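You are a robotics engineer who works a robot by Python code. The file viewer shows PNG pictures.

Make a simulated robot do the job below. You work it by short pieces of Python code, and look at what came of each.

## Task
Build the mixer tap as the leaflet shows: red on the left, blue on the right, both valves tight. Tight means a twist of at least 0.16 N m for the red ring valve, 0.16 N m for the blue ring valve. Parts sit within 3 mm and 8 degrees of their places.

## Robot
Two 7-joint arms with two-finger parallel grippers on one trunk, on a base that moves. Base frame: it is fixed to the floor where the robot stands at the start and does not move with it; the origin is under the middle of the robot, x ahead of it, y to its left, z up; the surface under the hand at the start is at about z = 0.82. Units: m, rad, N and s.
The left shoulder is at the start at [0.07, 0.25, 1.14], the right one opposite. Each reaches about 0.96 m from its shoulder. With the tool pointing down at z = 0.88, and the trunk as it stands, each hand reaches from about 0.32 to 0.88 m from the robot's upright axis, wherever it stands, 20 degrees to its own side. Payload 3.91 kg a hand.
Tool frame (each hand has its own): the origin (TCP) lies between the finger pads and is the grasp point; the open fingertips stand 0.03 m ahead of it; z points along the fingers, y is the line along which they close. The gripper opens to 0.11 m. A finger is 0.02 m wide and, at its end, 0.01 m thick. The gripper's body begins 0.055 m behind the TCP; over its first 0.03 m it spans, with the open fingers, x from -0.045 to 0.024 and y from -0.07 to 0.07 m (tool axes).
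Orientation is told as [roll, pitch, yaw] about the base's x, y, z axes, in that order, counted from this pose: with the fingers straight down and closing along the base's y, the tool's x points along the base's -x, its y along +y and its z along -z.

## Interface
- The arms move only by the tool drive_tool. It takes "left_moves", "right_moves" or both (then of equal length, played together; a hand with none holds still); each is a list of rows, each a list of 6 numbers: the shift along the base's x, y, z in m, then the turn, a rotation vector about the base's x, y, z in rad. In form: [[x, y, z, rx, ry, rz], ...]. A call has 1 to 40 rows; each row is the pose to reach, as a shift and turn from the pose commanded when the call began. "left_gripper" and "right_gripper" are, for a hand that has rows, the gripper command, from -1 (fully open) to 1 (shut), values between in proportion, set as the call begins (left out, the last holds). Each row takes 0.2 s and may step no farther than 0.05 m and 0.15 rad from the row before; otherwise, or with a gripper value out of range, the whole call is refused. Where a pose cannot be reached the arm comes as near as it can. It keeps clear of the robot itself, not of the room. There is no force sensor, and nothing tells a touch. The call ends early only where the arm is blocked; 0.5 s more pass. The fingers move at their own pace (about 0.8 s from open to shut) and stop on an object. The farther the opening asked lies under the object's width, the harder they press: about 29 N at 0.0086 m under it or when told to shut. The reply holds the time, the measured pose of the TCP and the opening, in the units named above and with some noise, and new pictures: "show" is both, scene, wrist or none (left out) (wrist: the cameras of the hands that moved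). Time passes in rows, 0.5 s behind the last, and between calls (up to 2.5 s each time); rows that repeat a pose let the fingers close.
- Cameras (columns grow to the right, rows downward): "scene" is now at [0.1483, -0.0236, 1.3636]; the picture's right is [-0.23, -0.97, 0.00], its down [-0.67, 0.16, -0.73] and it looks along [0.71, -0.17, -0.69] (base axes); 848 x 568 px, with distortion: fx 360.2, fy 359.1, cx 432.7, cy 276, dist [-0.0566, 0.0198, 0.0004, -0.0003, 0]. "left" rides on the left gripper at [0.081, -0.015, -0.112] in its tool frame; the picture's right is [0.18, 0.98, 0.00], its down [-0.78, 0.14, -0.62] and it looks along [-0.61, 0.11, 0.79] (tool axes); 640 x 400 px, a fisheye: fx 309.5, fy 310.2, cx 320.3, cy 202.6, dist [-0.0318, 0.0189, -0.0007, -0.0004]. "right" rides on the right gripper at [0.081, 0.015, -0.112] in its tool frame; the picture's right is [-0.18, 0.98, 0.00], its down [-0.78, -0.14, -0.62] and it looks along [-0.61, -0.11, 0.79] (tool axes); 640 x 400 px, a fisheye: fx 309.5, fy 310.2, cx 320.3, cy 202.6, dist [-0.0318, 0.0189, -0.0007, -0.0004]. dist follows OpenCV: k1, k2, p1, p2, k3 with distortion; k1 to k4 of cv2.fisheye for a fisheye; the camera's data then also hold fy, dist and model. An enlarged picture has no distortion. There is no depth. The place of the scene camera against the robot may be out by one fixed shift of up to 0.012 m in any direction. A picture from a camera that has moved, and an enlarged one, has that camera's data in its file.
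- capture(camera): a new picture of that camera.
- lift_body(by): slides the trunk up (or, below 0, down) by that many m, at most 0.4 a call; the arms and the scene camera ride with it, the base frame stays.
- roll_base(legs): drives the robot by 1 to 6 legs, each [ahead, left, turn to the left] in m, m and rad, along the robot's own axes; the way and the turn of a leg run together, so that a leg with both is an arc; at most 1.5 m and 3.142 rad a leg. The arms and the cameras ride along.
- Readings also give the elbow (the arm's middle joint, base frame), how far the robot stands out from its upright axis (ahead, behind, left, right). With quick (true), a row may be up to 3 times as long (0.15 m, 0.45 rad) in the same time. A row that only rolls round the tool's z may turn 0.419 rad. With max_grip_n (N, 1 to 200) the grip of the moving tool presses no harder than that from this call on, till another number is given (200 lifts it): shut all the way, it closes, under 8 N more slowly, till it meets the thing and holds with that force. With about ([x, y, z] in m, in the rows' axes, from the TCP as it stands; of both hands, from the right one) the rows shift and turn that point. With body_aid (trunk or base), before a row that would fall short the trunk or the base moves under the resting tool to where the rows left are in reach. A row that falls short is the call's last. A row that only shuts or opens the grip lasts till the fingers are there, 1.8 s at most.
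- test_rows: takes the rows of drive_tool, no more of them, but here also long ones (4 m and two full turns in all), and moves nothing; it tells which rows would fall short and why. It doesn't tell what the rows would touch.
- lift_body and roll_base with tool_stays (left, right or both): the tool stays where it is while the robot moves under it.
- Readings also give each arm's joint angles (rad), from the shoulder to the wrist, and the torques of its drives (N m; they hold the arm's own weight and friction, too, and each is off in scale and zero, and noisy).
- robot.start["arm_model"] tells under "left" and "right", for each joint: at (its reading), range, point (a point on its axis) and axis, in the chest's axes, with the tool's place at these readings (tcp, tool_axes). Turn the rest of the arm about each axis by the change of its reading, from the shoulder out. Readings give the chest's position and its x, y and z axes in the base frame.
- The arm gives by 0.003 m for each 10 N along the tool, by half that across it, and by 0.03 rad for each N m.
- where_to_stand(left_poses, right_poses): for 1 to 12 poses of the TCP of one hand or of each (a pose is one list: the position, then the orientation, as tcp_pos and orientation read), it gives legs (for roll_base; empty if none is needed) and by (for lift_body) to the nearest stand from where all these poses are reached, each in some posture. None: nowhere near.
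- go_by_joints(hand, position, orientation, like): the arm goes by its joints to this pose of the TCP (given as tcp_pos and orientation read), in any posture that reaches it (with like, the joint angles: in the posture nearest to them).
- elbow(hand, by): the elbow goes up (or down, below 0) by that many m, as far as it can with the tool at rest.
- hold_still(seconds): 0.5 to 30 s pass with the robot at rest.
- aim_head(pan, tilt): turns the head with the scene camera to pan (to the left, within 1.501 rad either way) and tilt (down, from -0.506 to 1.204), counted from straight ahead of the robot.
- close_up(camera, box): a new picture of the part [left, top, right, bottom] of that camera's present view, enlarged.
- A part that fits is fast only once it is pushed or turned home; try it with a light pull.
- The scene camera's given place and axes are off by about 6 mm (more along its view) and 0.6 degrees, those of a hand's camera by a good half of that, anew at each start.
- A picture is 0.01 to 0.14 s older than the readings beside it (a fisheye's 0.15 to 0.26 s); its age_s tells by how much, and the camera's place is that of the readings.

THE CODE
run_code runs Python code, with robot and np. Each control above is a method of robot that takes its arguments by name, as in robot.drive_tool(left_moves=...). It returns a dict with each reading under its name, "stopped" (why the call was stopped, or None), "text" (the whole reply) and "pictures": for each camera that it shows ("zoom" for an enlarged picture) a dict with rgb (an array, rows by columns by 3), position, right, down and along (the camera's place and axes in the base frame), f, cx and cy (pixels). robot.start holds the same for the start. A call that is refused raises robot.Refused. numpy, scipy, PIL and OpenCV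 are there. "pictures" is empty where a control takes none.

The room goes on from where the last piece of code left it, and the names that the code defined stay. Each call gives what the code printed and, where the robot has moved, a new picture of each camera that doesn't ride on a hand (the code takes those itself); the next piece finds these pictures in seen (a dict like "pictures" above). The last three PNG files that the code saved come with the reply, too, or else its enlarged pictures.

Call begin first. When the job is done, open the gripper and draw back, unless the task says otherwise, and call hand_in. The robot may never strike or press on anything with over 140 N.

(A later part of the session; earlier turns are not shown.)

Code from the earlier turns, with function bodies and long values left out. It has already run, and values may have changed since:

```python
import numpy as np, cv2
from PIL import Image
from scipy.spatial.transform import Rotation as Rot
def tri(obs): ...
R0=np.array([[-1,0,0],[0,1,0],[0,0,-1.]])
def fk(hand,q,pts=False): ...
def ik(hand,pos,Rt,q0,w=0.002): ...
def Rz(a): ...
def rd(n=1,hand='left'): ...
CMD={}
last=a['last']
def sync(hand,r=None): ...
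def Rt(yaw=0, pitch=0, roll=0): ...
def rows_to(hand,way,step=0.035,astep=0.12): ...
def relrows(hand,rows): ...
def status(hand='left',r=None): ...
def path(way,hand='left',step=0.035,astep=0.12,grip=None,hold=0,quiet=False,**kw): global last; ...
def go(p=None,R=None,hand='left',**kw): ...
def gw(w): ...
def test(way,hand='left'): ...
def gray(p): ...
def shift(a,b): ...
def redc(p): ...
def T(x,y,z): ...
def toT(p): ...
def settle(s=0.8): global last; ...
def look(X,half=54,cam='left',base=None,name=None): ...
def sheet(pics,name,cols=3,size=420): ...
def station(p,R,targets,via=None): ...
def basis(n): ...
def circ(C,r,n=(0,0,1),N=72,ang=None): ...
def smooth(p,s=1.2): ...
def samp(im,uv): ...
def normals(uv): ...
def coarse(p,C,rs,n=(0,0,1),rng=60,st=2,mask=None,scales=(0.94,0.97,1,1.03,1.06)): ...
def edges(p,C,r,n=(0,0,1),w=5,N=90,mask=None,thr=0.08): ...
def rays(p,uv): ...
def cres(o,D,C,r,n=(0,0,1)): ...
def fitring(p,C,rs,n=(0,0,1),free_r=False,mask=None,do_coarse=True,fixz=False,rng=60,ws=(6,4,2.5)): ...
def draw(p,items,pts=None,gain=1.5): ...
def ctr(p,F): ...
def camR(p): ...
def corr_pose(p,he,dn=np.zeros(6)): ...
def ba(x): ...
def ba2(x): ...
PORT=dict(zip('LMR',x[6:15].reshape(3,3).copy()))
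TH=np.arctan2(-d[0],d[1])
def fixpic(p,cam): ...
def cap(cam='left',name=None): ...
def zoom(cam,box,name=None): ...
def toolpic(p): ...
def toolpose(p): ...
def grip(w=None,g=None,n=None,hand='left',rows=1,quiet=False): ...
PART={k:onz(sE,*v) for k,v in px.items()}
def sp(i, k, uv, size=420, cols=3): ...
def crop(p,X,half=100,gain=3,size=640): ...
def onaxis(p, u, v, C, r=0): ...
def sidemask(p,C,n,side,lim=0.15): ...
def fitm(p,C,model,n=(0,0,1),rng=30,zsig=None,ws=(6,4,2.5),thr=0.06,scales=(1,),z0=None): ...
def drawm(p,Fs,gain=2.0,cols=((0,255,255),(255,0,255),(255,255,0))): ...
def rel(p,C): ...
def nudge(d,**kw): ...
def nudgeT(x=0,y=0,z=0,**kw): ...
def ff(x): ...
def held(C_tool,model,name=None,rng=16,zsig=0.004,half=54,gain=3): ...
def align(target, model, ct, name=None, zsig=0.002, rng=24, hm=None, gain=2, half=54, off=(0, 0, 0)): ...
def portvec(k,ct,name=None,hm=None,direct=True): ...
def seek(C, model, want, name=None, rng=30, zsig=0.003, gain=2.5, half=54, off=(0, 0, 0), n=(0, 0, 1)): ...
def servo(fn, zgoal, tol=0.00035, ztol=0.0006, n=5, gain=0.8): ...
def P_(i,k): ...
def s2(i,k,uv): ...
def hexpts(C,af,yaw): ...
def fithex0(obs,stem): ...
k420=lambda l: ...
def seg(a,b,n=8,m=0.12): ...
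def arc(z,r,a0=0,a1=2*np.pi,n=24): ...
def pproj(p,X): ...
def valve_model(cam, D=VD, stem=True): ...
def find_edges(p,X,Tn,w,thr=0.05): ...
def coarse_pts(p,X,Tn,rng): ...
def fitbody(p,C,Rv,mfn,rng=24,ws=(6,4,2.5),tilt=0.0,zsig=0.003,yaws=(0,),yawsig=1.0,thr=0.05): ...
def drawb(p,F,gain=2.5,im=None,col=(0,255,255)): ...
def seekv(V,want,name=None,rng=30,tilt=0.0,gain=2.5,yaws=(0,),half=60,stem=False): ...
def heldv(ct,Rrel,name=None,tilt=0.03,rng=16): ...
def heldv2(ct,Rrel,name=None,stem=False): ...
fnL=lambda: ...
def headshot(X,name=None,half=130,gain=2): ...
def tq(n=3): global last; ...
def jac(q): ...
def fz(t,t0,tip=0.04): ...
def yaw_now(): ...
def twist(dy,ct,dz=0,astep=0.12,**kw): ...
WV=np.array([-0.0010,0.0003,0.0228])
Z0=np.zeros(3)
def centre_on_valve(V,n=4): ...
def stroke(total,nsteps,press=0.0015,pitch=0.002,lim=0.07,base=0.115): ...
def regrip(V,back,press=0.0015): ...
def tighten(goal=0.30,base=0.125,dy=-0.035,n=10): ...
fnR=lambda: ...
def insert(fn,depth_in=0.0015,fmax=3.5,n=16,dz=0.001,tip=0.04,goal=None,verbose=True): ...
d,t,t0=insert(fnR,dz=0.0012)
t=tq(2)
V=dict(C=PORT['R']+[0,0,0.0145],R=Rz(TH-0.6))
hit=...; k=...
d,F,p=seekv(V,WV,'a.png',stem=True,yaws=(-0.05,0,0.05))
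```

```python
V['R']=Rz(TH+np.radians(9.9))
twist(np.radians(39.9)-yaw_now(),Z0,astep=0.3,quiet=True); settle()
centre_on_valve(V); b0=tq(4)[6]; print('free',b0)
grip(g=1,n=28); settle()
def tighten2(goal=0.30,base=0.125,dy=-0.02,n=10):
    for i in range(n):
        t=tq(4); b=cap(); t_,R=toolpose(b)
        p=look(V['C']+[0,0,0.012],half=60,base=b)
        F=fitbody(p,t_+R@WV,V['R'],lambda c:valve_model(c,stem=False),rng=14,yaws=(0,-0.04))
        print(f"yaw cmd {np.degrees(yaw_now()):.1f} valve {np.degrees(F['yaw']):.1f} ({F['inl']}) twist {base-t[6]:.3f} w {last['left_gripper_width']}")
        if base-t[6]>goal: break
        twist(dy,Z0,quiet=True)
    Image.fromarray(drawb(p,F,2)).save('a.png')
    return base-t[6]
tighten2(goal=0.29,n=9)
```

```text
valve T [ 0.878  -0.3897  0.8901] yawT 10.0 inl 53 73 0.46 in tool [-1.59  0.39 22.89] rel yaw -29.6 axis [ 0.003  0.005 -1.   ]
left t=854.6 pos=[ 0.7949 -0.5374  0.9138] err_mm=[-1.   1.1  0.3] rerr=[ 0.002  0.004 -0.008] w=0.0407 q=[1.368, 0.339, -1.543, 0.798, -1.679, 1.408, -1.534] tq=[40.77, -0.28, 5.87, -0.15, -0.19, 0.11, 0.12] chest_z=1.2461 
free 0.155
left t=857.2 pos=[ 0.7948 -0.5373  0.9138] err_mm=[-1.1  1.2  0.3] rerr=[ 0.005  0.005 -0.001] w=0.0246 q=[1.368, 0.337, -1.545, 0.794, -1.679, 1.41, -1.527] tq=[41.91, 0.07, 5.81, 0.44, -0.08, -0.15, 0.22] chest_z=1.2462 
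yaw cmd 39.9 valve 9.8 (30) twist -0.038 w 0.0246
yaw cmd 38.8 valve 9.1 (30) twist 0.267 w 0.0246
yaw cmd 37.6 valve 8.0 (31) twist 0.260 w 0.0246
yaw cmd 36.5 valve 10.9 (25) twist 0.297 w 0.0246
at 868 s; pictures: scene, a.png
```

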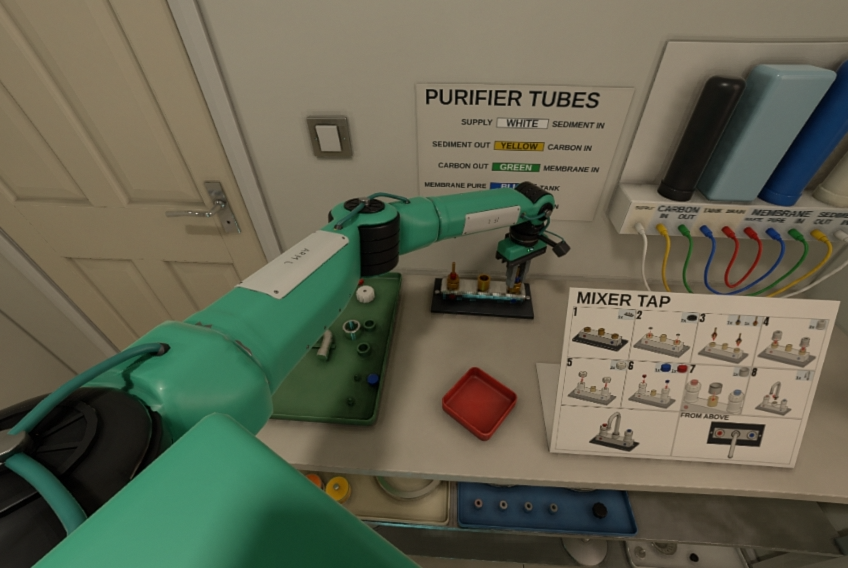

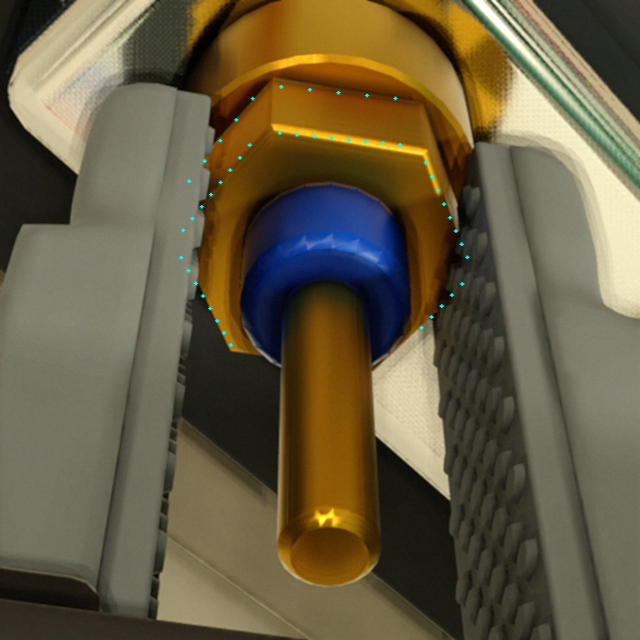

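```python
grip(0.040); settle()
d,F,p=seekv(V,WV,stem=True,yaws=(0,-0.04,-0.08)); VRr=dict(C=F['C'],R=F['R'])
nudge([0,0,0.085],step=0.015)
def multi(k,rs,idx,C=None,rng=20):
    C=PART[k] if C is None else C; out=[]
    for i in idx:
        p=P_(i,k); F=fitring(p,C,rs,free_r=len(rs)>1,rng=rng); out.append((p,F))
    X,res=tri([ctr(p,F) for p,F in out]); 
    rr=np.array([np.array(F['rs'])*np.linalg.norm(X-p['position'])/np.linalg.norm(F['C']-p['position']) for p,F in out])
    print(k,toT(X),res,[F['inl'] for p,F in out],'radii mm',np.round(rr*1000,2).tolist())
    return X,rr.mean(0),[draw(crop(p,X,170,1),[(F['C'],r) for r in F['rs']]) for p,F in out]
X,rr,i1=multi('s2',[0.0165,0.0083],range(5))
X,rr,i2=multi('h2',[0.004],range(5))
sheet(i1+i2,'a.png',cols=5,size=380)
```

```text
left t=868.2 pos=[ 0.7963 -0.5396  0.9133] err_mm=[ 0.4 -1.1 -0.2] rerr=[-0.003  0.005 -0.001] w=0.0399 q=[1.368, 0.335, -1.543, 0.792, -1.677, 1.405, -1.592] tq=[41.76, 0.65, 5.62, 0.15, -0.18, 0.11, 0.12] chest_z=1.2444 
valve T [ 0.8759 -0.3904  0.8902] yawT 7.2 inl 57 73 0.5 in tool [-1.48  1.98 22.36] rel yaw -29.2 axis [ 0.007  0.002 -1.   ]
left t=870.7 pos=[ 0.7953 -0.5375  0.9991] err_mm=[-0.6  1.   0.6] rerr=[-0.003  0.005 -0.001] w=0.0399 q=[1.475, 0.379, -1.518, 0.883, -1.646, 1.524, -1.55] tq=[41.63, -0.83, 6.38, -0.44, -0.1, 0.2, 0.08] chest_z=1.2444 
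s2 [0.8509 0.0802 0.8607] [0.0005, 0.0002, 0.0014, 0.0013, 0.0005] [159, 163, 159, 165, 162] radii mm [[17.14, 8.73], [17.15, 8.75], [17.15, 8.74], [17.23, 8.78], [17.1, 8.76]]
h2 [ 0.8529 -0.0205  0.8465] [0.0006, 0.0002, 0.0013, 0.0012, 0.0007] [90, 90, 90, 90, 90] radii mm [[4.46], [4.43], [4.48], [4.48], [4.42]]
at 871 s; pictures: scene, a.png
```

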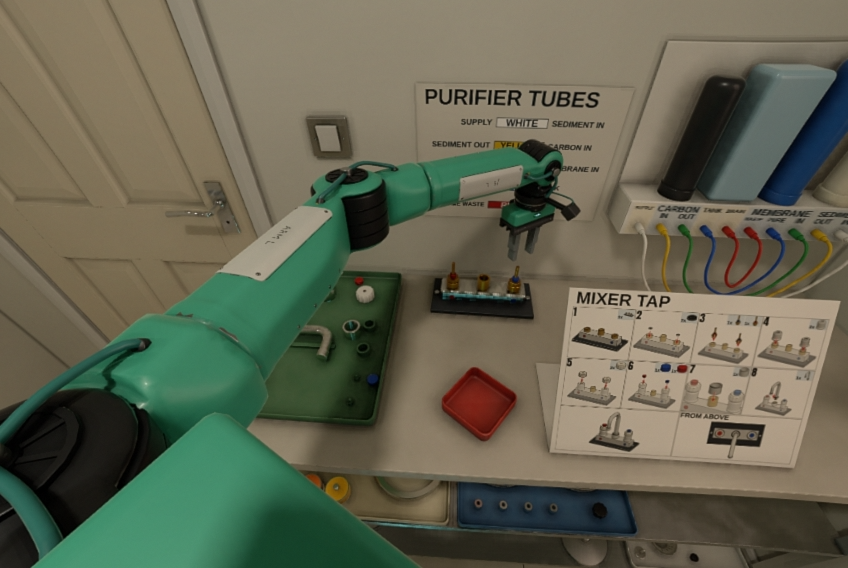

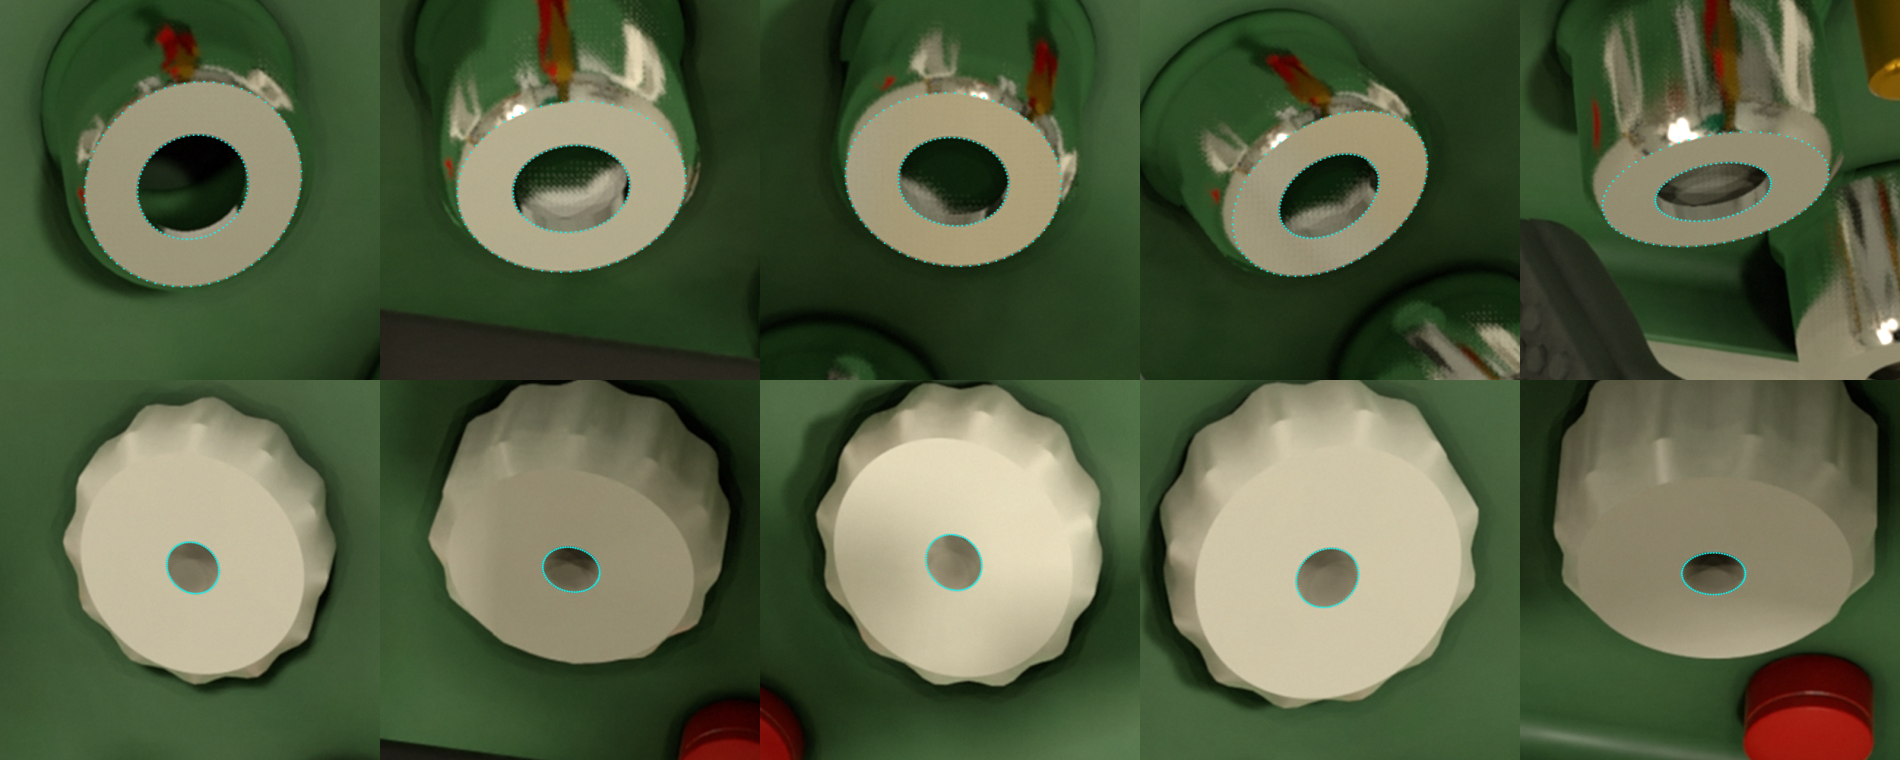

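```python
MS=[(0,0.01715,'all'),(0,0.00875,'all')]
PART['s2']=T(0.8509,0.0802,0.8607); PART['s1']=T(0.8998,0.1575,0.8607)
WS=np.array([-0.001,0.0003,0.014])
path([(T(0.80,-0.33,1.01),None),(T(0.80,0.0,1.0),Rt(0.3)),(PART['s2']+[0,0,0.10],None),(PART['s2']+[0,0,0.06],None)],grip=gw(0.056)); settle()
d,F,p=seek(PART['s2'],MS,WS,'a.png'); C=F['C']
b=cap('left','b.png')
p1=look(PART['s1'],base=b); 
if p1 is not None:
    F1=fitm(p1,PART['s1'],MS,rng=40,zsig=0.001); print('s1',toT(F1['C']),F1['inl']); Image.fromarray(drawm(p1,[F1])).save('c.png')
```

```text
left t=875.4 pos=[ 0.8529 -0.0646  0.9217] err_mm=[0.9 3.5 1. ] rerr=[ 0.003  0.003 -0.002] w=0.0557 q=[1.286, 1.293, -1.543, 1.342, -1.593, 1.314, -2.34] tq=[22.13, 6.39, 8.04, -0.96, -0.18, 0.19, 0.1] chest_z=1.245 
part T [0.8513 0.0791 0.8608] inl 168 173 0.069 in tool [ 2.22 -2.81 60.14]
s1 [0.899  0.1551 0.8601] 98
at 876 s; pictures: scene, a.png, b.png, c.png
```

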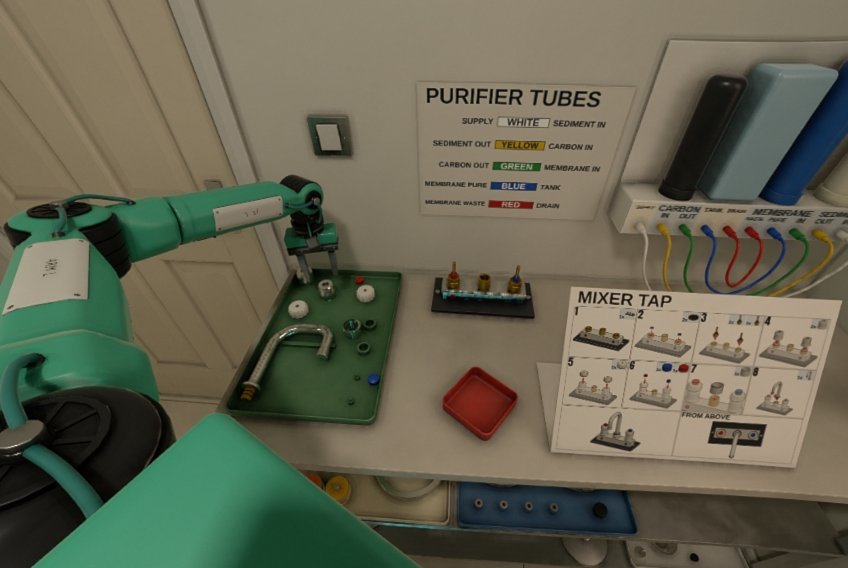

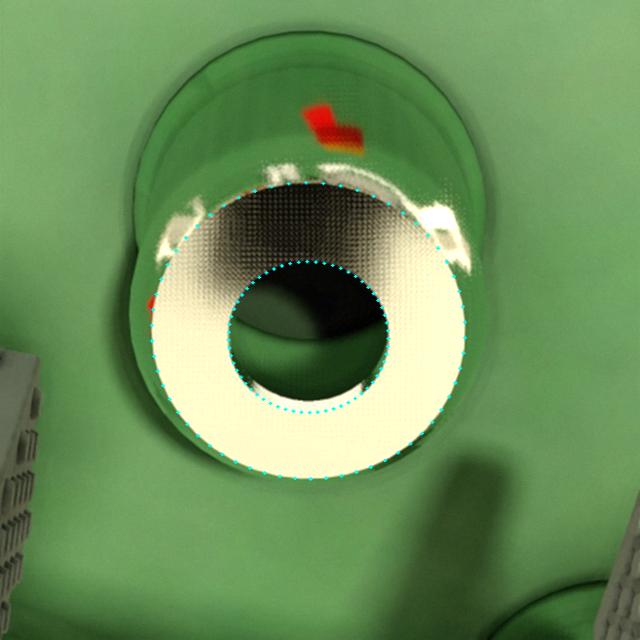

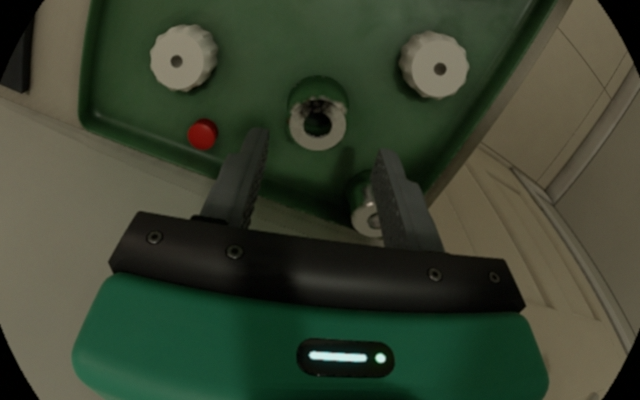

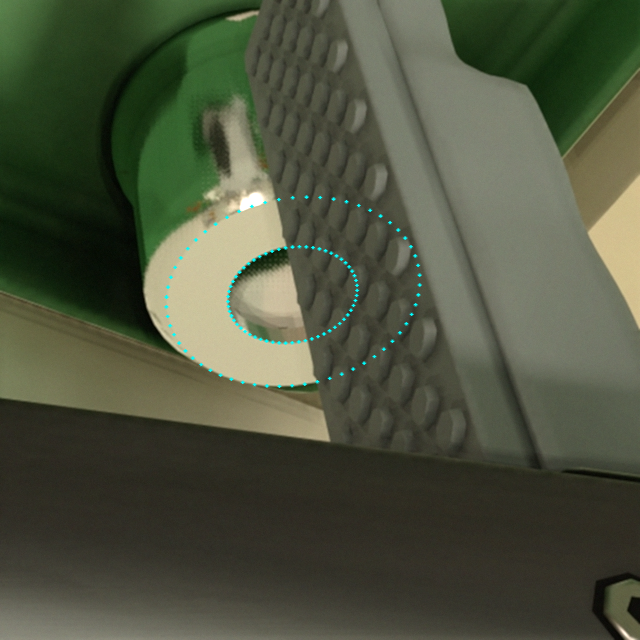

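```python
def pick(C,model,want,n=15,zs=0.002,half=60,tol=0.0008,name='a.png',above=0.012,d=None,gain=1.5):
    st={'C':np.array(C)}
    def fn():
        d,F,p=seek(st['C'],model,want,rng=20,zsig=zs,half=half); st.update(C=F['C'],F=F,p=p); return d
    d=fn(); nudge(d+[0,0,above],step=0.012,quiet=True); settle(); d=fn(); nudge(d*[.6,.6,1],step=0.006,quiet=True); settle()
    servo(fn,0,tol=tol,ztol=0.001,gain=0.5,n=4)
    ct0=rel(st['p'],st['C']); im0=drawm(st['p'],[st['F']],gain)
    grip(g=1,n=n,quiet=True); settle(1.5); print('width',last['left_gripper_width'])
    ct1,p1,F1=held(ct0,model,half=half); 
    sheet([im0,drawm(p1,[F1],gain)],name,cols=2,size=640)
    return ct0,ct1
ct0,ct1=pick(C,MS,WS,n=15)
nudge([0,0,0.03],step=0.008); settle()
ct2,p,F=held(ct1,MS,'b.png',half=66,gain=1.5)
```

```text
part T [0.8513 0.0791 0.8609] inl 170 174 0.064 in tool [ 2.24 -2.81 60.05]
part T [0.8496 0.0795 0.8619] inl 175 177 0.062 in tool [-2.77  0.09 25.71]
part T [0.851  0.0798 0.8609] inl 173 175 0.065 in tool [-1.43  1.84 13.95]
part T [0.8495 0.0789 0.8605] inl 174 177 0.07 in tool [-1.05  0.61 13.71]
left t=881.2 pos=[ 0.8487 -0.0698  0.8761] err_mm=[-1.6  1.   1.1] rerr=[ 0.003  0.003 -0.002] w=0.0557 q=[1.211, 1.255, -1.559, 1.302, -1.593, 1.225, -2.34] tq=[21.84, 8.56, 7.47, -0.97, -0.16, 0.16, 0.16] chest_z=1.245 
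width 0.0397
held in tool [-1.4828  0.2763 13.3721] 171 174 0.069
left t=885.1 pos=[ 0.8496 -0.0695  0.9054] err_mm=[-0.7  1.3  0.4] rerr=[ 0.001  0.003 -0.004] w=0.0397 q=[1.25, 1.283, -1.534, 1.34, -1.6, 1.286, -2.33] tq=[22.28, 7.7, 7.86, -0.76, -0.2, 0.23, 0.17] chest_z=1.245 
held in tool [-1.4138  0.275  13.2178] 161 169 0.071
at 886 s; pictures: scene, a.png, b.png
```

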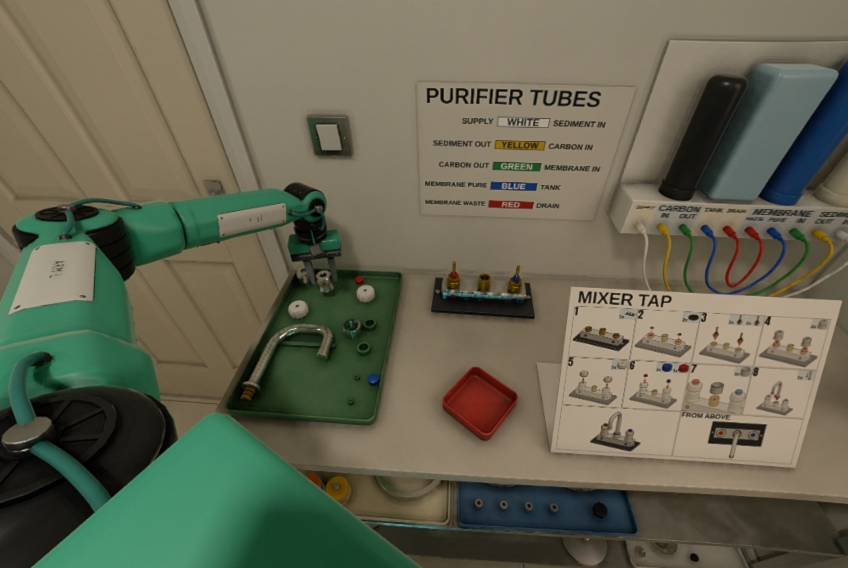

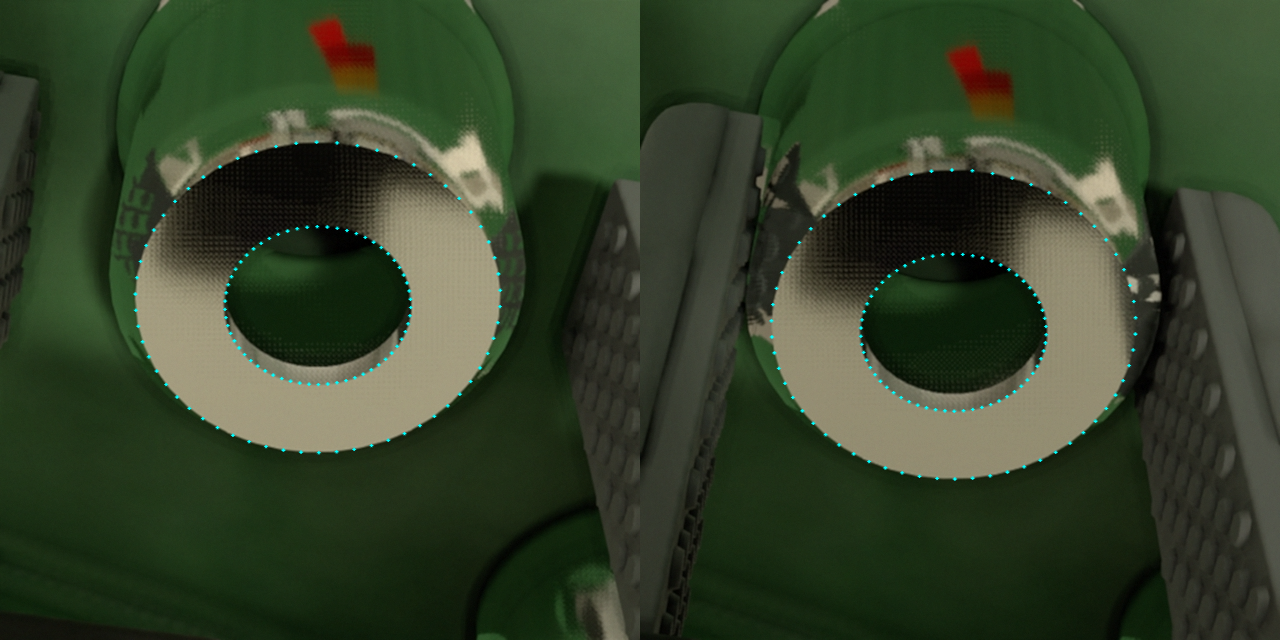

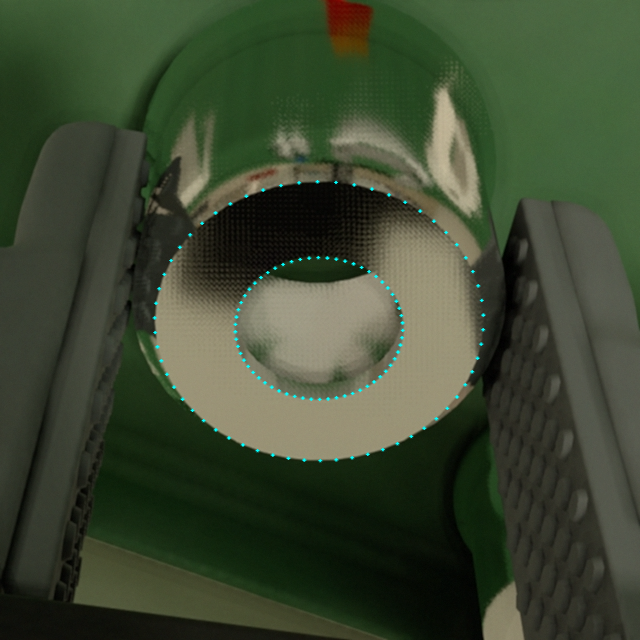

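```python
CS=np.array([-0.00145,0.00028,0.0133]); CSb=CS+[0,0,0.0382]
path([(T(0.82,0.05,0.98),None),(T(0.82,-0.15,1.01),Rt(0)),(PORT['L']+[0,0,0.125],None),(PORT['L']+[0,0,0.115],None)]); settle()
ct2,p,F=held(CS,MS,half=66)
fn=lambda:portvec('L',CSb,direct=False)
d=servo(fn,0.060,n=2,gain=0.6,tol=0.0015,ztol=0.003)
nudge(d*[.5,.5,0]+[0,0,d[2]+0.022],step=0.01); settle()
d=servo(fn,0.013,n=4,gain=0.5,tol=0.0007,ztol=0.0015)
c=headshot(PORT['L']+[0,0,0.02],'a.png',130)
d=portvec('L',CSb,'b.png',direct=False)
```

```text
left t=889.2 pos=[ 0.8212 -0.3866  0.9991] err_mm=[-0.8  1.7  2.2] rerr=[-0.004 -0.     0.002] w=0.0397 q=[1.445, 0.74, -1.491, 1.218, -1.655, 1.529, -2.211] tq=[35.84, 0.65, 7.83, -0.45, -0.22, 0.06, 0.12] chest_z=1.2449 
held in tool [-1.5232  0.3086 13.4214] 151 169 0.079
viaM [ -1.94   0.62 -65.04] (172)
viaM [  0.6    0.25 -59.27] (169)
left t=891.3 pos=[ 0.8196 -0.3885  0.9944] err_mm=[-0.6 -1.2  2.6] rerr=[-0.004  0.002  0.002] w=0.0397 q=[1.438, 0.744, -1.492, 1.227, -1.658, 1.52, -2.206] tq=[36.28, 1.05, 7.76, -0.05, -0.13, 0.12, 0.15] chest_z=1.245 
left t=893.2 pos=[ 0.8194 -0.3873  0.9532] err_mm=[-1.1 -0.1 -1.4] rerr=[-0.004  0.002  0.002] w=0.0397 q=[1.386, 0.733, -1.504, 1.201, -1.677, 1.463, -2.22] tq=[35.34, 2.37, 7.68, 0.33, -0.17, 0.04, 0.11] chest_z=1.245 
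viaM [ -0.74  -1.55 -21.1 ] (172)
viaM [  0.25  -0.95 -13.22] (173)
viaM [  0.08  -0.22 -12.92] (174)
left t=896.8 pos=[ 0.8189 -0.3882  0.9476] err_mm=[-1.2  0.2  1.2] rerr=[-0.004  0.002  0.002] w=0.0397 q=[1.375, 0.728, -1.506, 1.196, -1.681, 1.45, -2.218] tq=[35.78, 2.19, 7.69, 0.02, -0.17, 0.13, 0.14] chest_z=1.245 
viaM [  0.06  -0.21 -12.9 ] (173)
at 897 s; pictures: scene, a.png, b.png
```

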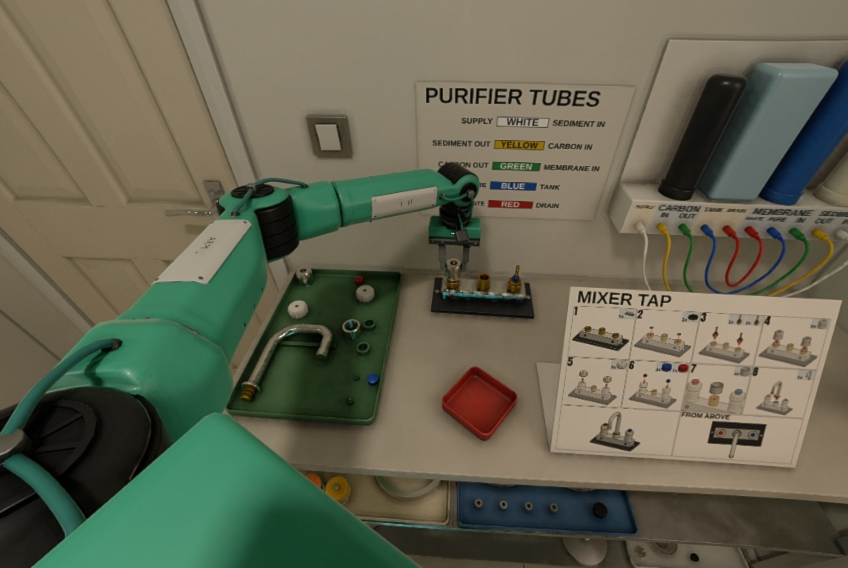

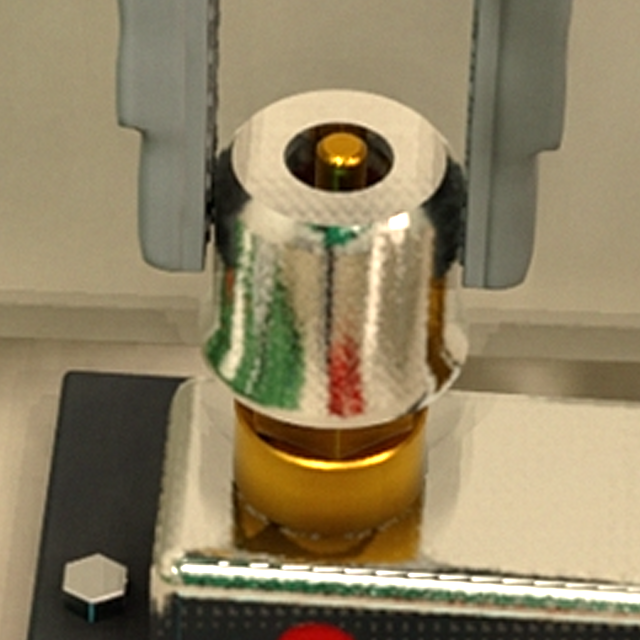

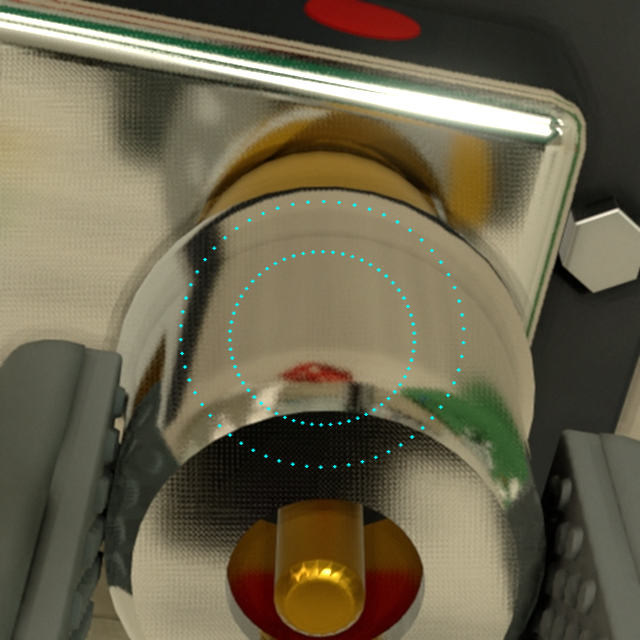

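```python
d,t,t0=insert(fn,depth_in=0.0015,fmax=4,n=22,dz=0.002,tip=0.05)
c=headshot(PORT['L']+[0,0,0.01],'a.png',130)
ct2,p,F=held(CS,MS,'b.png',half=66,gain=1.5)
```

```text
viaM [  0.06  -0.26 -12.97] (173)
viaM [  0.09  -0.71 -10.81] (172)
   cmd z 0.9444 F [ 0.  -0.  -0.3]
viaM [-0.14 -0.43 -8.94] (173)
   cmd z 0.9424 F [-0.  -0.1 -0.2]
viaM [ 0.63  0.04 -6.86] (170)
   cmd z 0.9404 F [-0.1 -0.  -0.3]
viaM [-0.26 -0.59 -4.69] (170)
   cmd z 0.9384 F [-0.  -0.1  0. ]
viaM [-0.59  0.98 -1.81] (172)
   cmd z 0.9364 F [-0.  -0.   0.1]
viaM [0.49 0.55 0.21] (171)
   cmd z 0.9344 F [ 0.   0.  -0.1]
viaM [0.53 0.46 1.1 ] (170)
   cmd z 0.9324 F [-0.2 -0.2  3.1]
viaM [ 0.49 -0.57  1.42] (169)
   cmd z 0.9324 F [ 0.4 -0.7  2.9]
viaM [-0.54 -0.89  1.58] (170)
   cmd z 0.9324 F [-0.9 -1.3  0.4]
viaM [-0.47 -0.46  3.51] (169)
   cmd z 0.9304 F [-0.  -0.  -0.2]
viaM [-0.64 -0.35  6.19] (169)
   cmd z 0.9284 F [-0.  -0.  -0.1]
viaM [-0.51 -0.48  8.29] (171)
   cmd z 0.9264 F [-0.  -0.  -0.1]
viaM [-0.56 -0.4   9.82] (173)
   cmd z 0.9244 F [ 0.  -0.1 -0.2]
viaM [-0.53 -0.93 11.88] (171)
   cmd z 0.9224 F [-0.  -0.1 -0. ]
viaM [-0.74 -0.38 13.23] (173)
   cmd z 0.9204 F [ 0.  -0.  -0.1]
viaM [ 0.23  0.03 16.02] (173)
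   cmd z 0.9184 F [1.5 0.4 0.2]
viaM [-0.59  0.5  16.94] (175)
   cmd z 0.9164 F [-0.7 -0.2  1.6]
viaM [-0.63  0.44 16.97] (175)
   cmd z 0.9144 F [-0.2 -0.4  4.6]
held in tool [-1.4357  0.2826 13.3096] 139 145 0.071
at 926 s; pictures: scene, a.png, b.png
```

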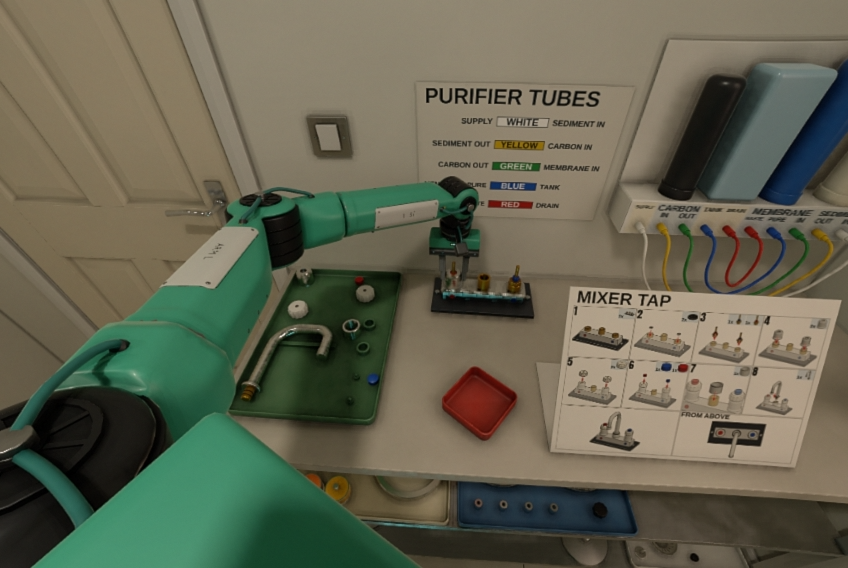

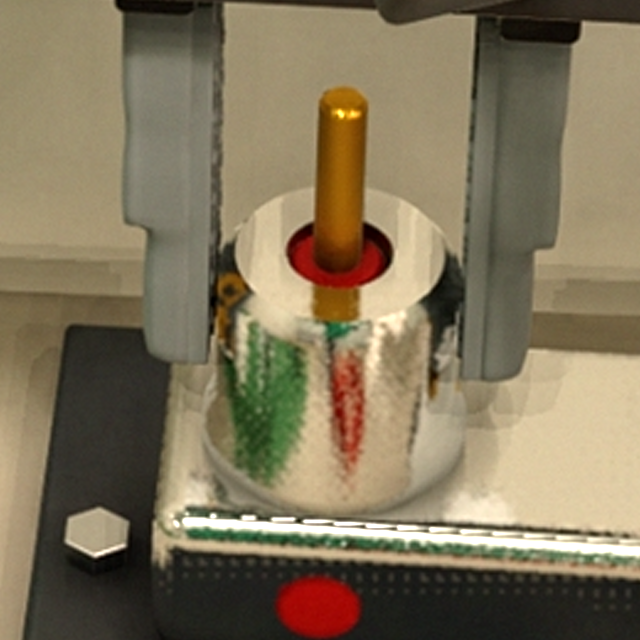

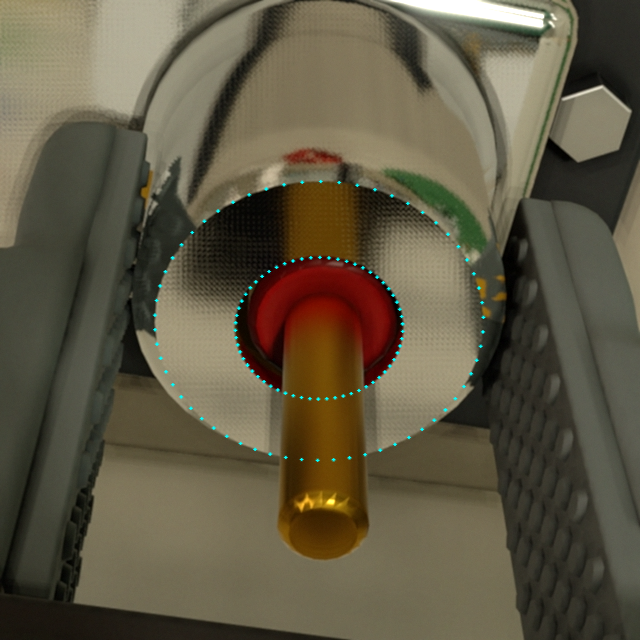

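```python
for i in range(3):
    nudge([0,0,-0.0012],quiet=True); t=tq(2); d=fn(); print('   F',fz(t,t0,0.05))
ct2,p,F=held(CS,MS,half=66)
for i in range(6):
    nudge([0,0,0.0015],quiet=True); t=tq(2); d=fn(); f=fz(t,t0,0.05); print('   F',f)
    if f[2]<-4 or d[2]<0.0155: break
ct2,p,F=held(CS,MS,'b.png',half=66,gain=1.5)
```

```text
viaM [-0.72  0.42 17.05] (174)
   F [ 0.  -0.1  6.5]
viaM [-0.56  0.55 17.37] (174)
   F [1.8 0.3 8.4]
viaM [-0.63  0.63 17.58] (175)
   F [ 1.9  0.7 11.9]
held in tool [-1.6587  0.2628 13.3437] 142 149 0.064
viaM [-0.59  0.67 17.59] (174)
   F [1.8 1.2 8.9]
viaM [-0.09  0.5  17.53] (174)
   F [ 1.2 -0.3  4.6]
viaM [-0.05  0.32 17.51] (173)
   F [ 0.4 -0.6  3.2]
viaM [ 0.05 -0.31 17.21] (175)
   F [ 0.  -0.   0.8]
viaM [-0.04 -0.18 15.97] (174)
   F [-0.   0.   0.4]
viaM [-0.1   0.39 15.14] (175)
   F [ 0.  -0.1  0.1]
held in tool [-1.5983  0.2506 13.2564] 151 153 0.071
at 938 s; pictures: scene, b.png
```

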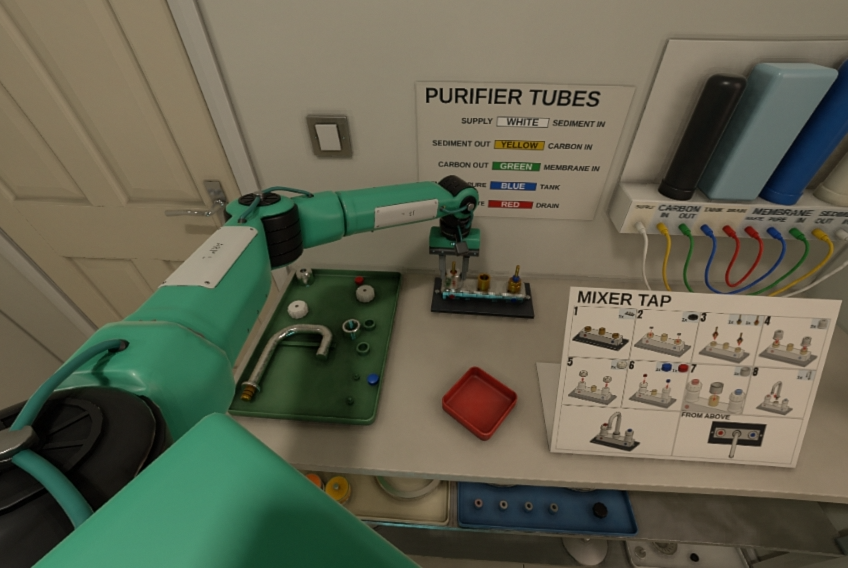

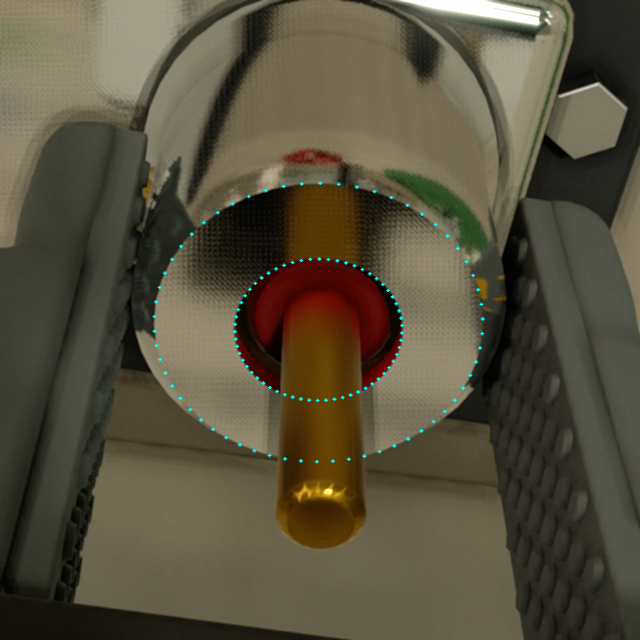

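```python
nudge([0,0,-0.003],quiet=True); t=tq(2); d=fn(); print(fz(t,t0,0.05))
grip(0.054); settle()
d,F,p=seek(PORT['L']+[0,0,0.0215],MS,WS,'a.png',gain=1.5,half=66); 
nudge([0,0,0.075],step=0.015)
path([(T(0.82,-0.15,1.0),None),(T(0.83,0.155,0.99),Rt(0.35)),(T(0.86,0.155,0.95),None)],grip=gw(0.056)); settle()
d,F,p=seek(T(0.899,0.156,0.8605),MS,WS); PART['s1']=F['C']
wS=cap('left','b.png')
zoom('scene',[230,130,400,300],'c.png')
```

```text
viaM [ 0.03 -0.2  17.33] (175)
[0.3 0.2 1.3]
left t=940.4 pos=[ 0.8191 -0.3872  0.9172] err_mm=[-0.8  2.1  0.4] rerr=[-0.005  0.001  0.002] w=0.0536 q=[1.333, 0.714, -1.513, 1.168, -1.696, 1.405, -2.229] tq=[35.05, 3.07, 7.49, 0.34, -0.16, 0.09, 0.14] chest_z=1.2431 
part T [ 0.877  -0.2412  0.9024] inl 147 151 0.068 in tool [-1.64  0.37 12.91]
left t=942.7 pos=[ 0.8206 -0.3877  0.9922] err_mm=[0.7 1.6 0.4] rerr=[-0.005  0.001  0.002] w=0.0536 q=[1.431, 0.742, -1.484, 1.222, -1.665, 1.524, -2.21] tq=[35.13, 0.82, 7.64, -0.39, -0.08, 0.1, 0.09] chest_z=1.2431 
left t=946.2 pos=[0.8739 0.0064 0.9476] err_mm=[ 0.1  2.4 -2.4] rerr=[-0.002  0.007 -0.003] w=0.0556 q=[1.351, 1.356, -1.567, 1.229, -1.539, 1.356, -2.475] tq=[19.17, 6.03, 7.61, -1.01, -0.21, 0.07, 0.17] chest_z=1.2415 
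part T [0.8962 0.1553 0.8626] inl 148 157 0.056 in tool [-32.89 -14.57  85.9 ]
at 947 s; pictures: scene, a.png, b.png, c.png
```

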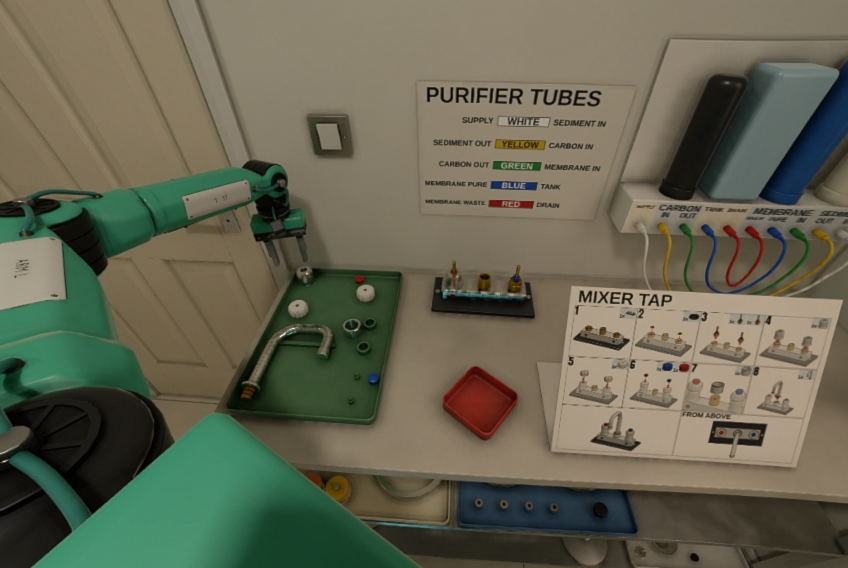

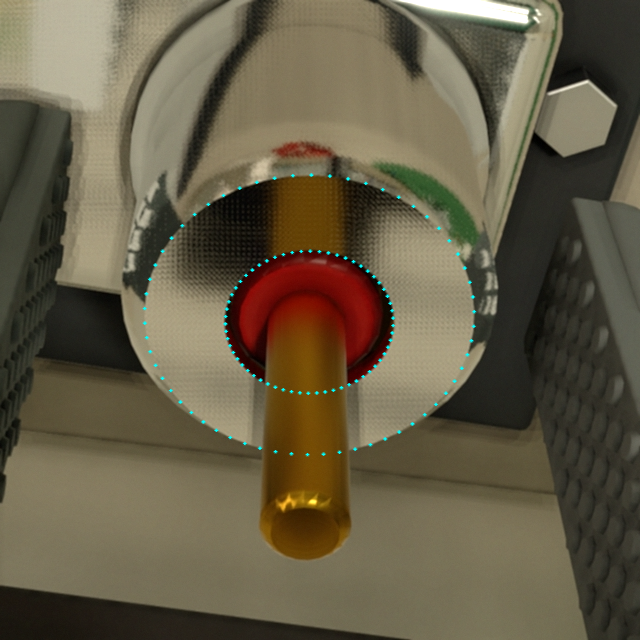

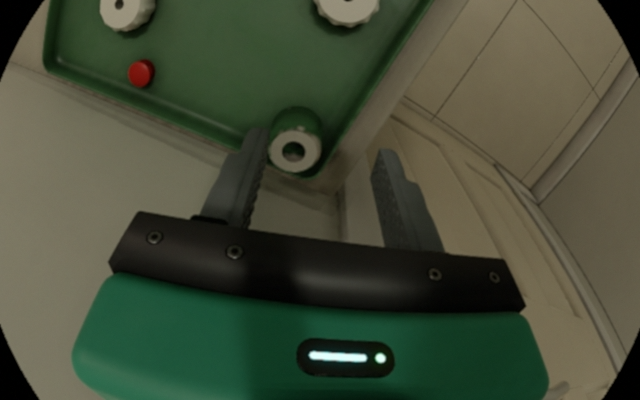

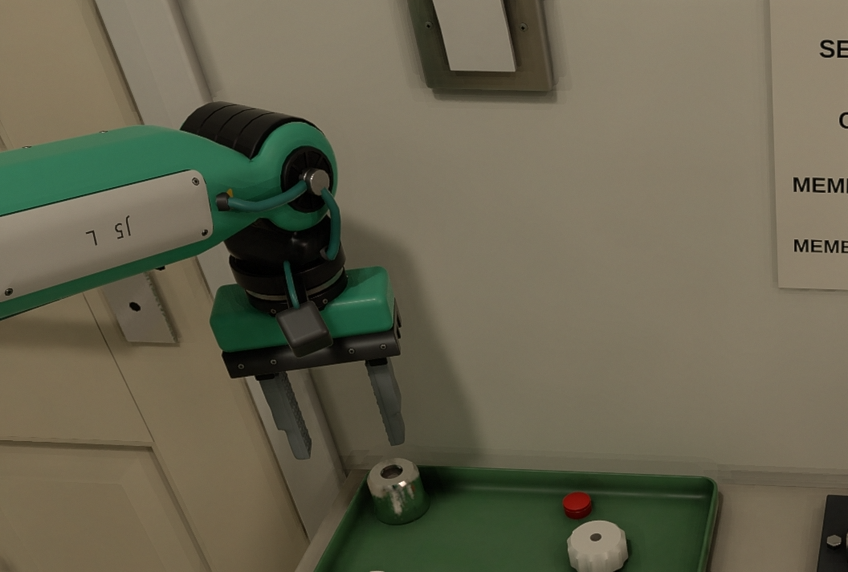

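```python
def Ryp(yaw,pitch): return Rz(TH+yaw)@Rot.from_rotvec([0,pitch,0]).as_matrix()@R0
def held(C_tool,model,name=None,rng=16,zsig=0.004,half=54,gain=3,nt=None):
    b=cap(); t,R=toolpose(b); C=t+R@np.array(C_tool); p=look(C,base=b,half=half)
    nt=CMD['left'][1].T@np.array([0,0,1.]) if nt is None else np.array(nt)
    F=fitm(p,C,model,n=R@nt,rng=rng,zsig=zsig); ct=rel(p,F['C'])
    print('held in tool',ct*1000,F['inl'],F['tot'],round(F['rms'],3))
    if name: Image.fromarray(drawm(p,[F],gain)).save(name)
    return ct,p,F
Rs=Ryp(0.15,-0.1); C=T(0.897,0.1553,0.861)
WS2=np.array([-0.0018,0.0003,0.014])
path([(C+[0,0,0.07]+T(-0.006,0,0),Rs)]); settle()
ct0,ct1=pick(C,MS,WS2,n=15)
nudge([0,0,0.035],step=0.008); nudge(T(-0.04,0,0.03)); settle()
ct2,p,F=held(ct1,MS,'b.png',half=66,gain=1.5)
```

```text
left t=948.5 pos=[ 0.9056 -0.0007  0.9317] err_mm=[1.2 0.4 0.7] rerr=[ 0.     0.002 -0.001] w=0.0556 q=[1.318, 1.311, -1.564, 1.166, -1.583, 1.237, -2.674] tq=[21.53, 6.2, 7.39, -1.49, -0.29, 0.13, 0.18] chest_z=1.2417 
part T [0.8961 0.1549 0.8607] inl 147 160 0.06 in tool [ 2.69 -2.03 70.59]
part T [0.8972 0.1545 0.8619] inl 161 164 0.062 in tool [-2.47  0.4  25.31]
part T [0.8977 0.1542 0.8618] inl 164 165 0.066 in tool [-2.7   0.29 13.89]
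part T [0.8977 0.1542 0.8617] inl 162 165 0.066 in tool [-2.7   0.41 13.93]
part T [0.897  0.1557 0.8614] inl 163 168 0.063 in tool [-1.5   0.21 13.26]
left t=955.3 pos=[ 0.9065 -0.0023  0.8745] err_mm=[-1.   1.1 -0.7] rerr=[ 0.     0.002 -0.001] w=0.0556 q=[1.218, 1.255, -1.576, 1.093, -1.555, 1.126, -2.695] tq=[21.78, 9.75, 6.78, -1.58, -0.2, 0.04, 0.13] chest_z=1.2417 
width 0.04
held in tool [-1.3995  0.2193 13.3031] 167 170 0.062
left t=959.3 pos=[ 0.9062 -0.0019  0.909 ] err_mm=[-1.3  1.5 -1.2] rerr=[-0.002 -0.003 -0.   ] w=0.04 q=[1.267, 1.29, -1.552, 1.14, -1.578, 1.19, -2.679] tq=[21.24, 7.82, 7.3, -1.57, -0.22, 0.1, 0.14] chest_z=1.2417 
left t=960.2 pos=[0.8658 0.004  0.9409] err_mm=[-2.3  0.4  0.7] rerr=[-0.001  0.    -0.001] w=0.04 q=[1.292, 1.414, -1.534, 1.349, -1.614, 1.237, -2.59] tq=[17.96, 7.3, 7.97, -1.32, -0.15, 0.1, 0.12] chest_z=1.2417 
held in tool [-1.4002  0.2393 13.2982] 171 172 0.063
at 961 s; pictures: scene, a.png, b.png
```

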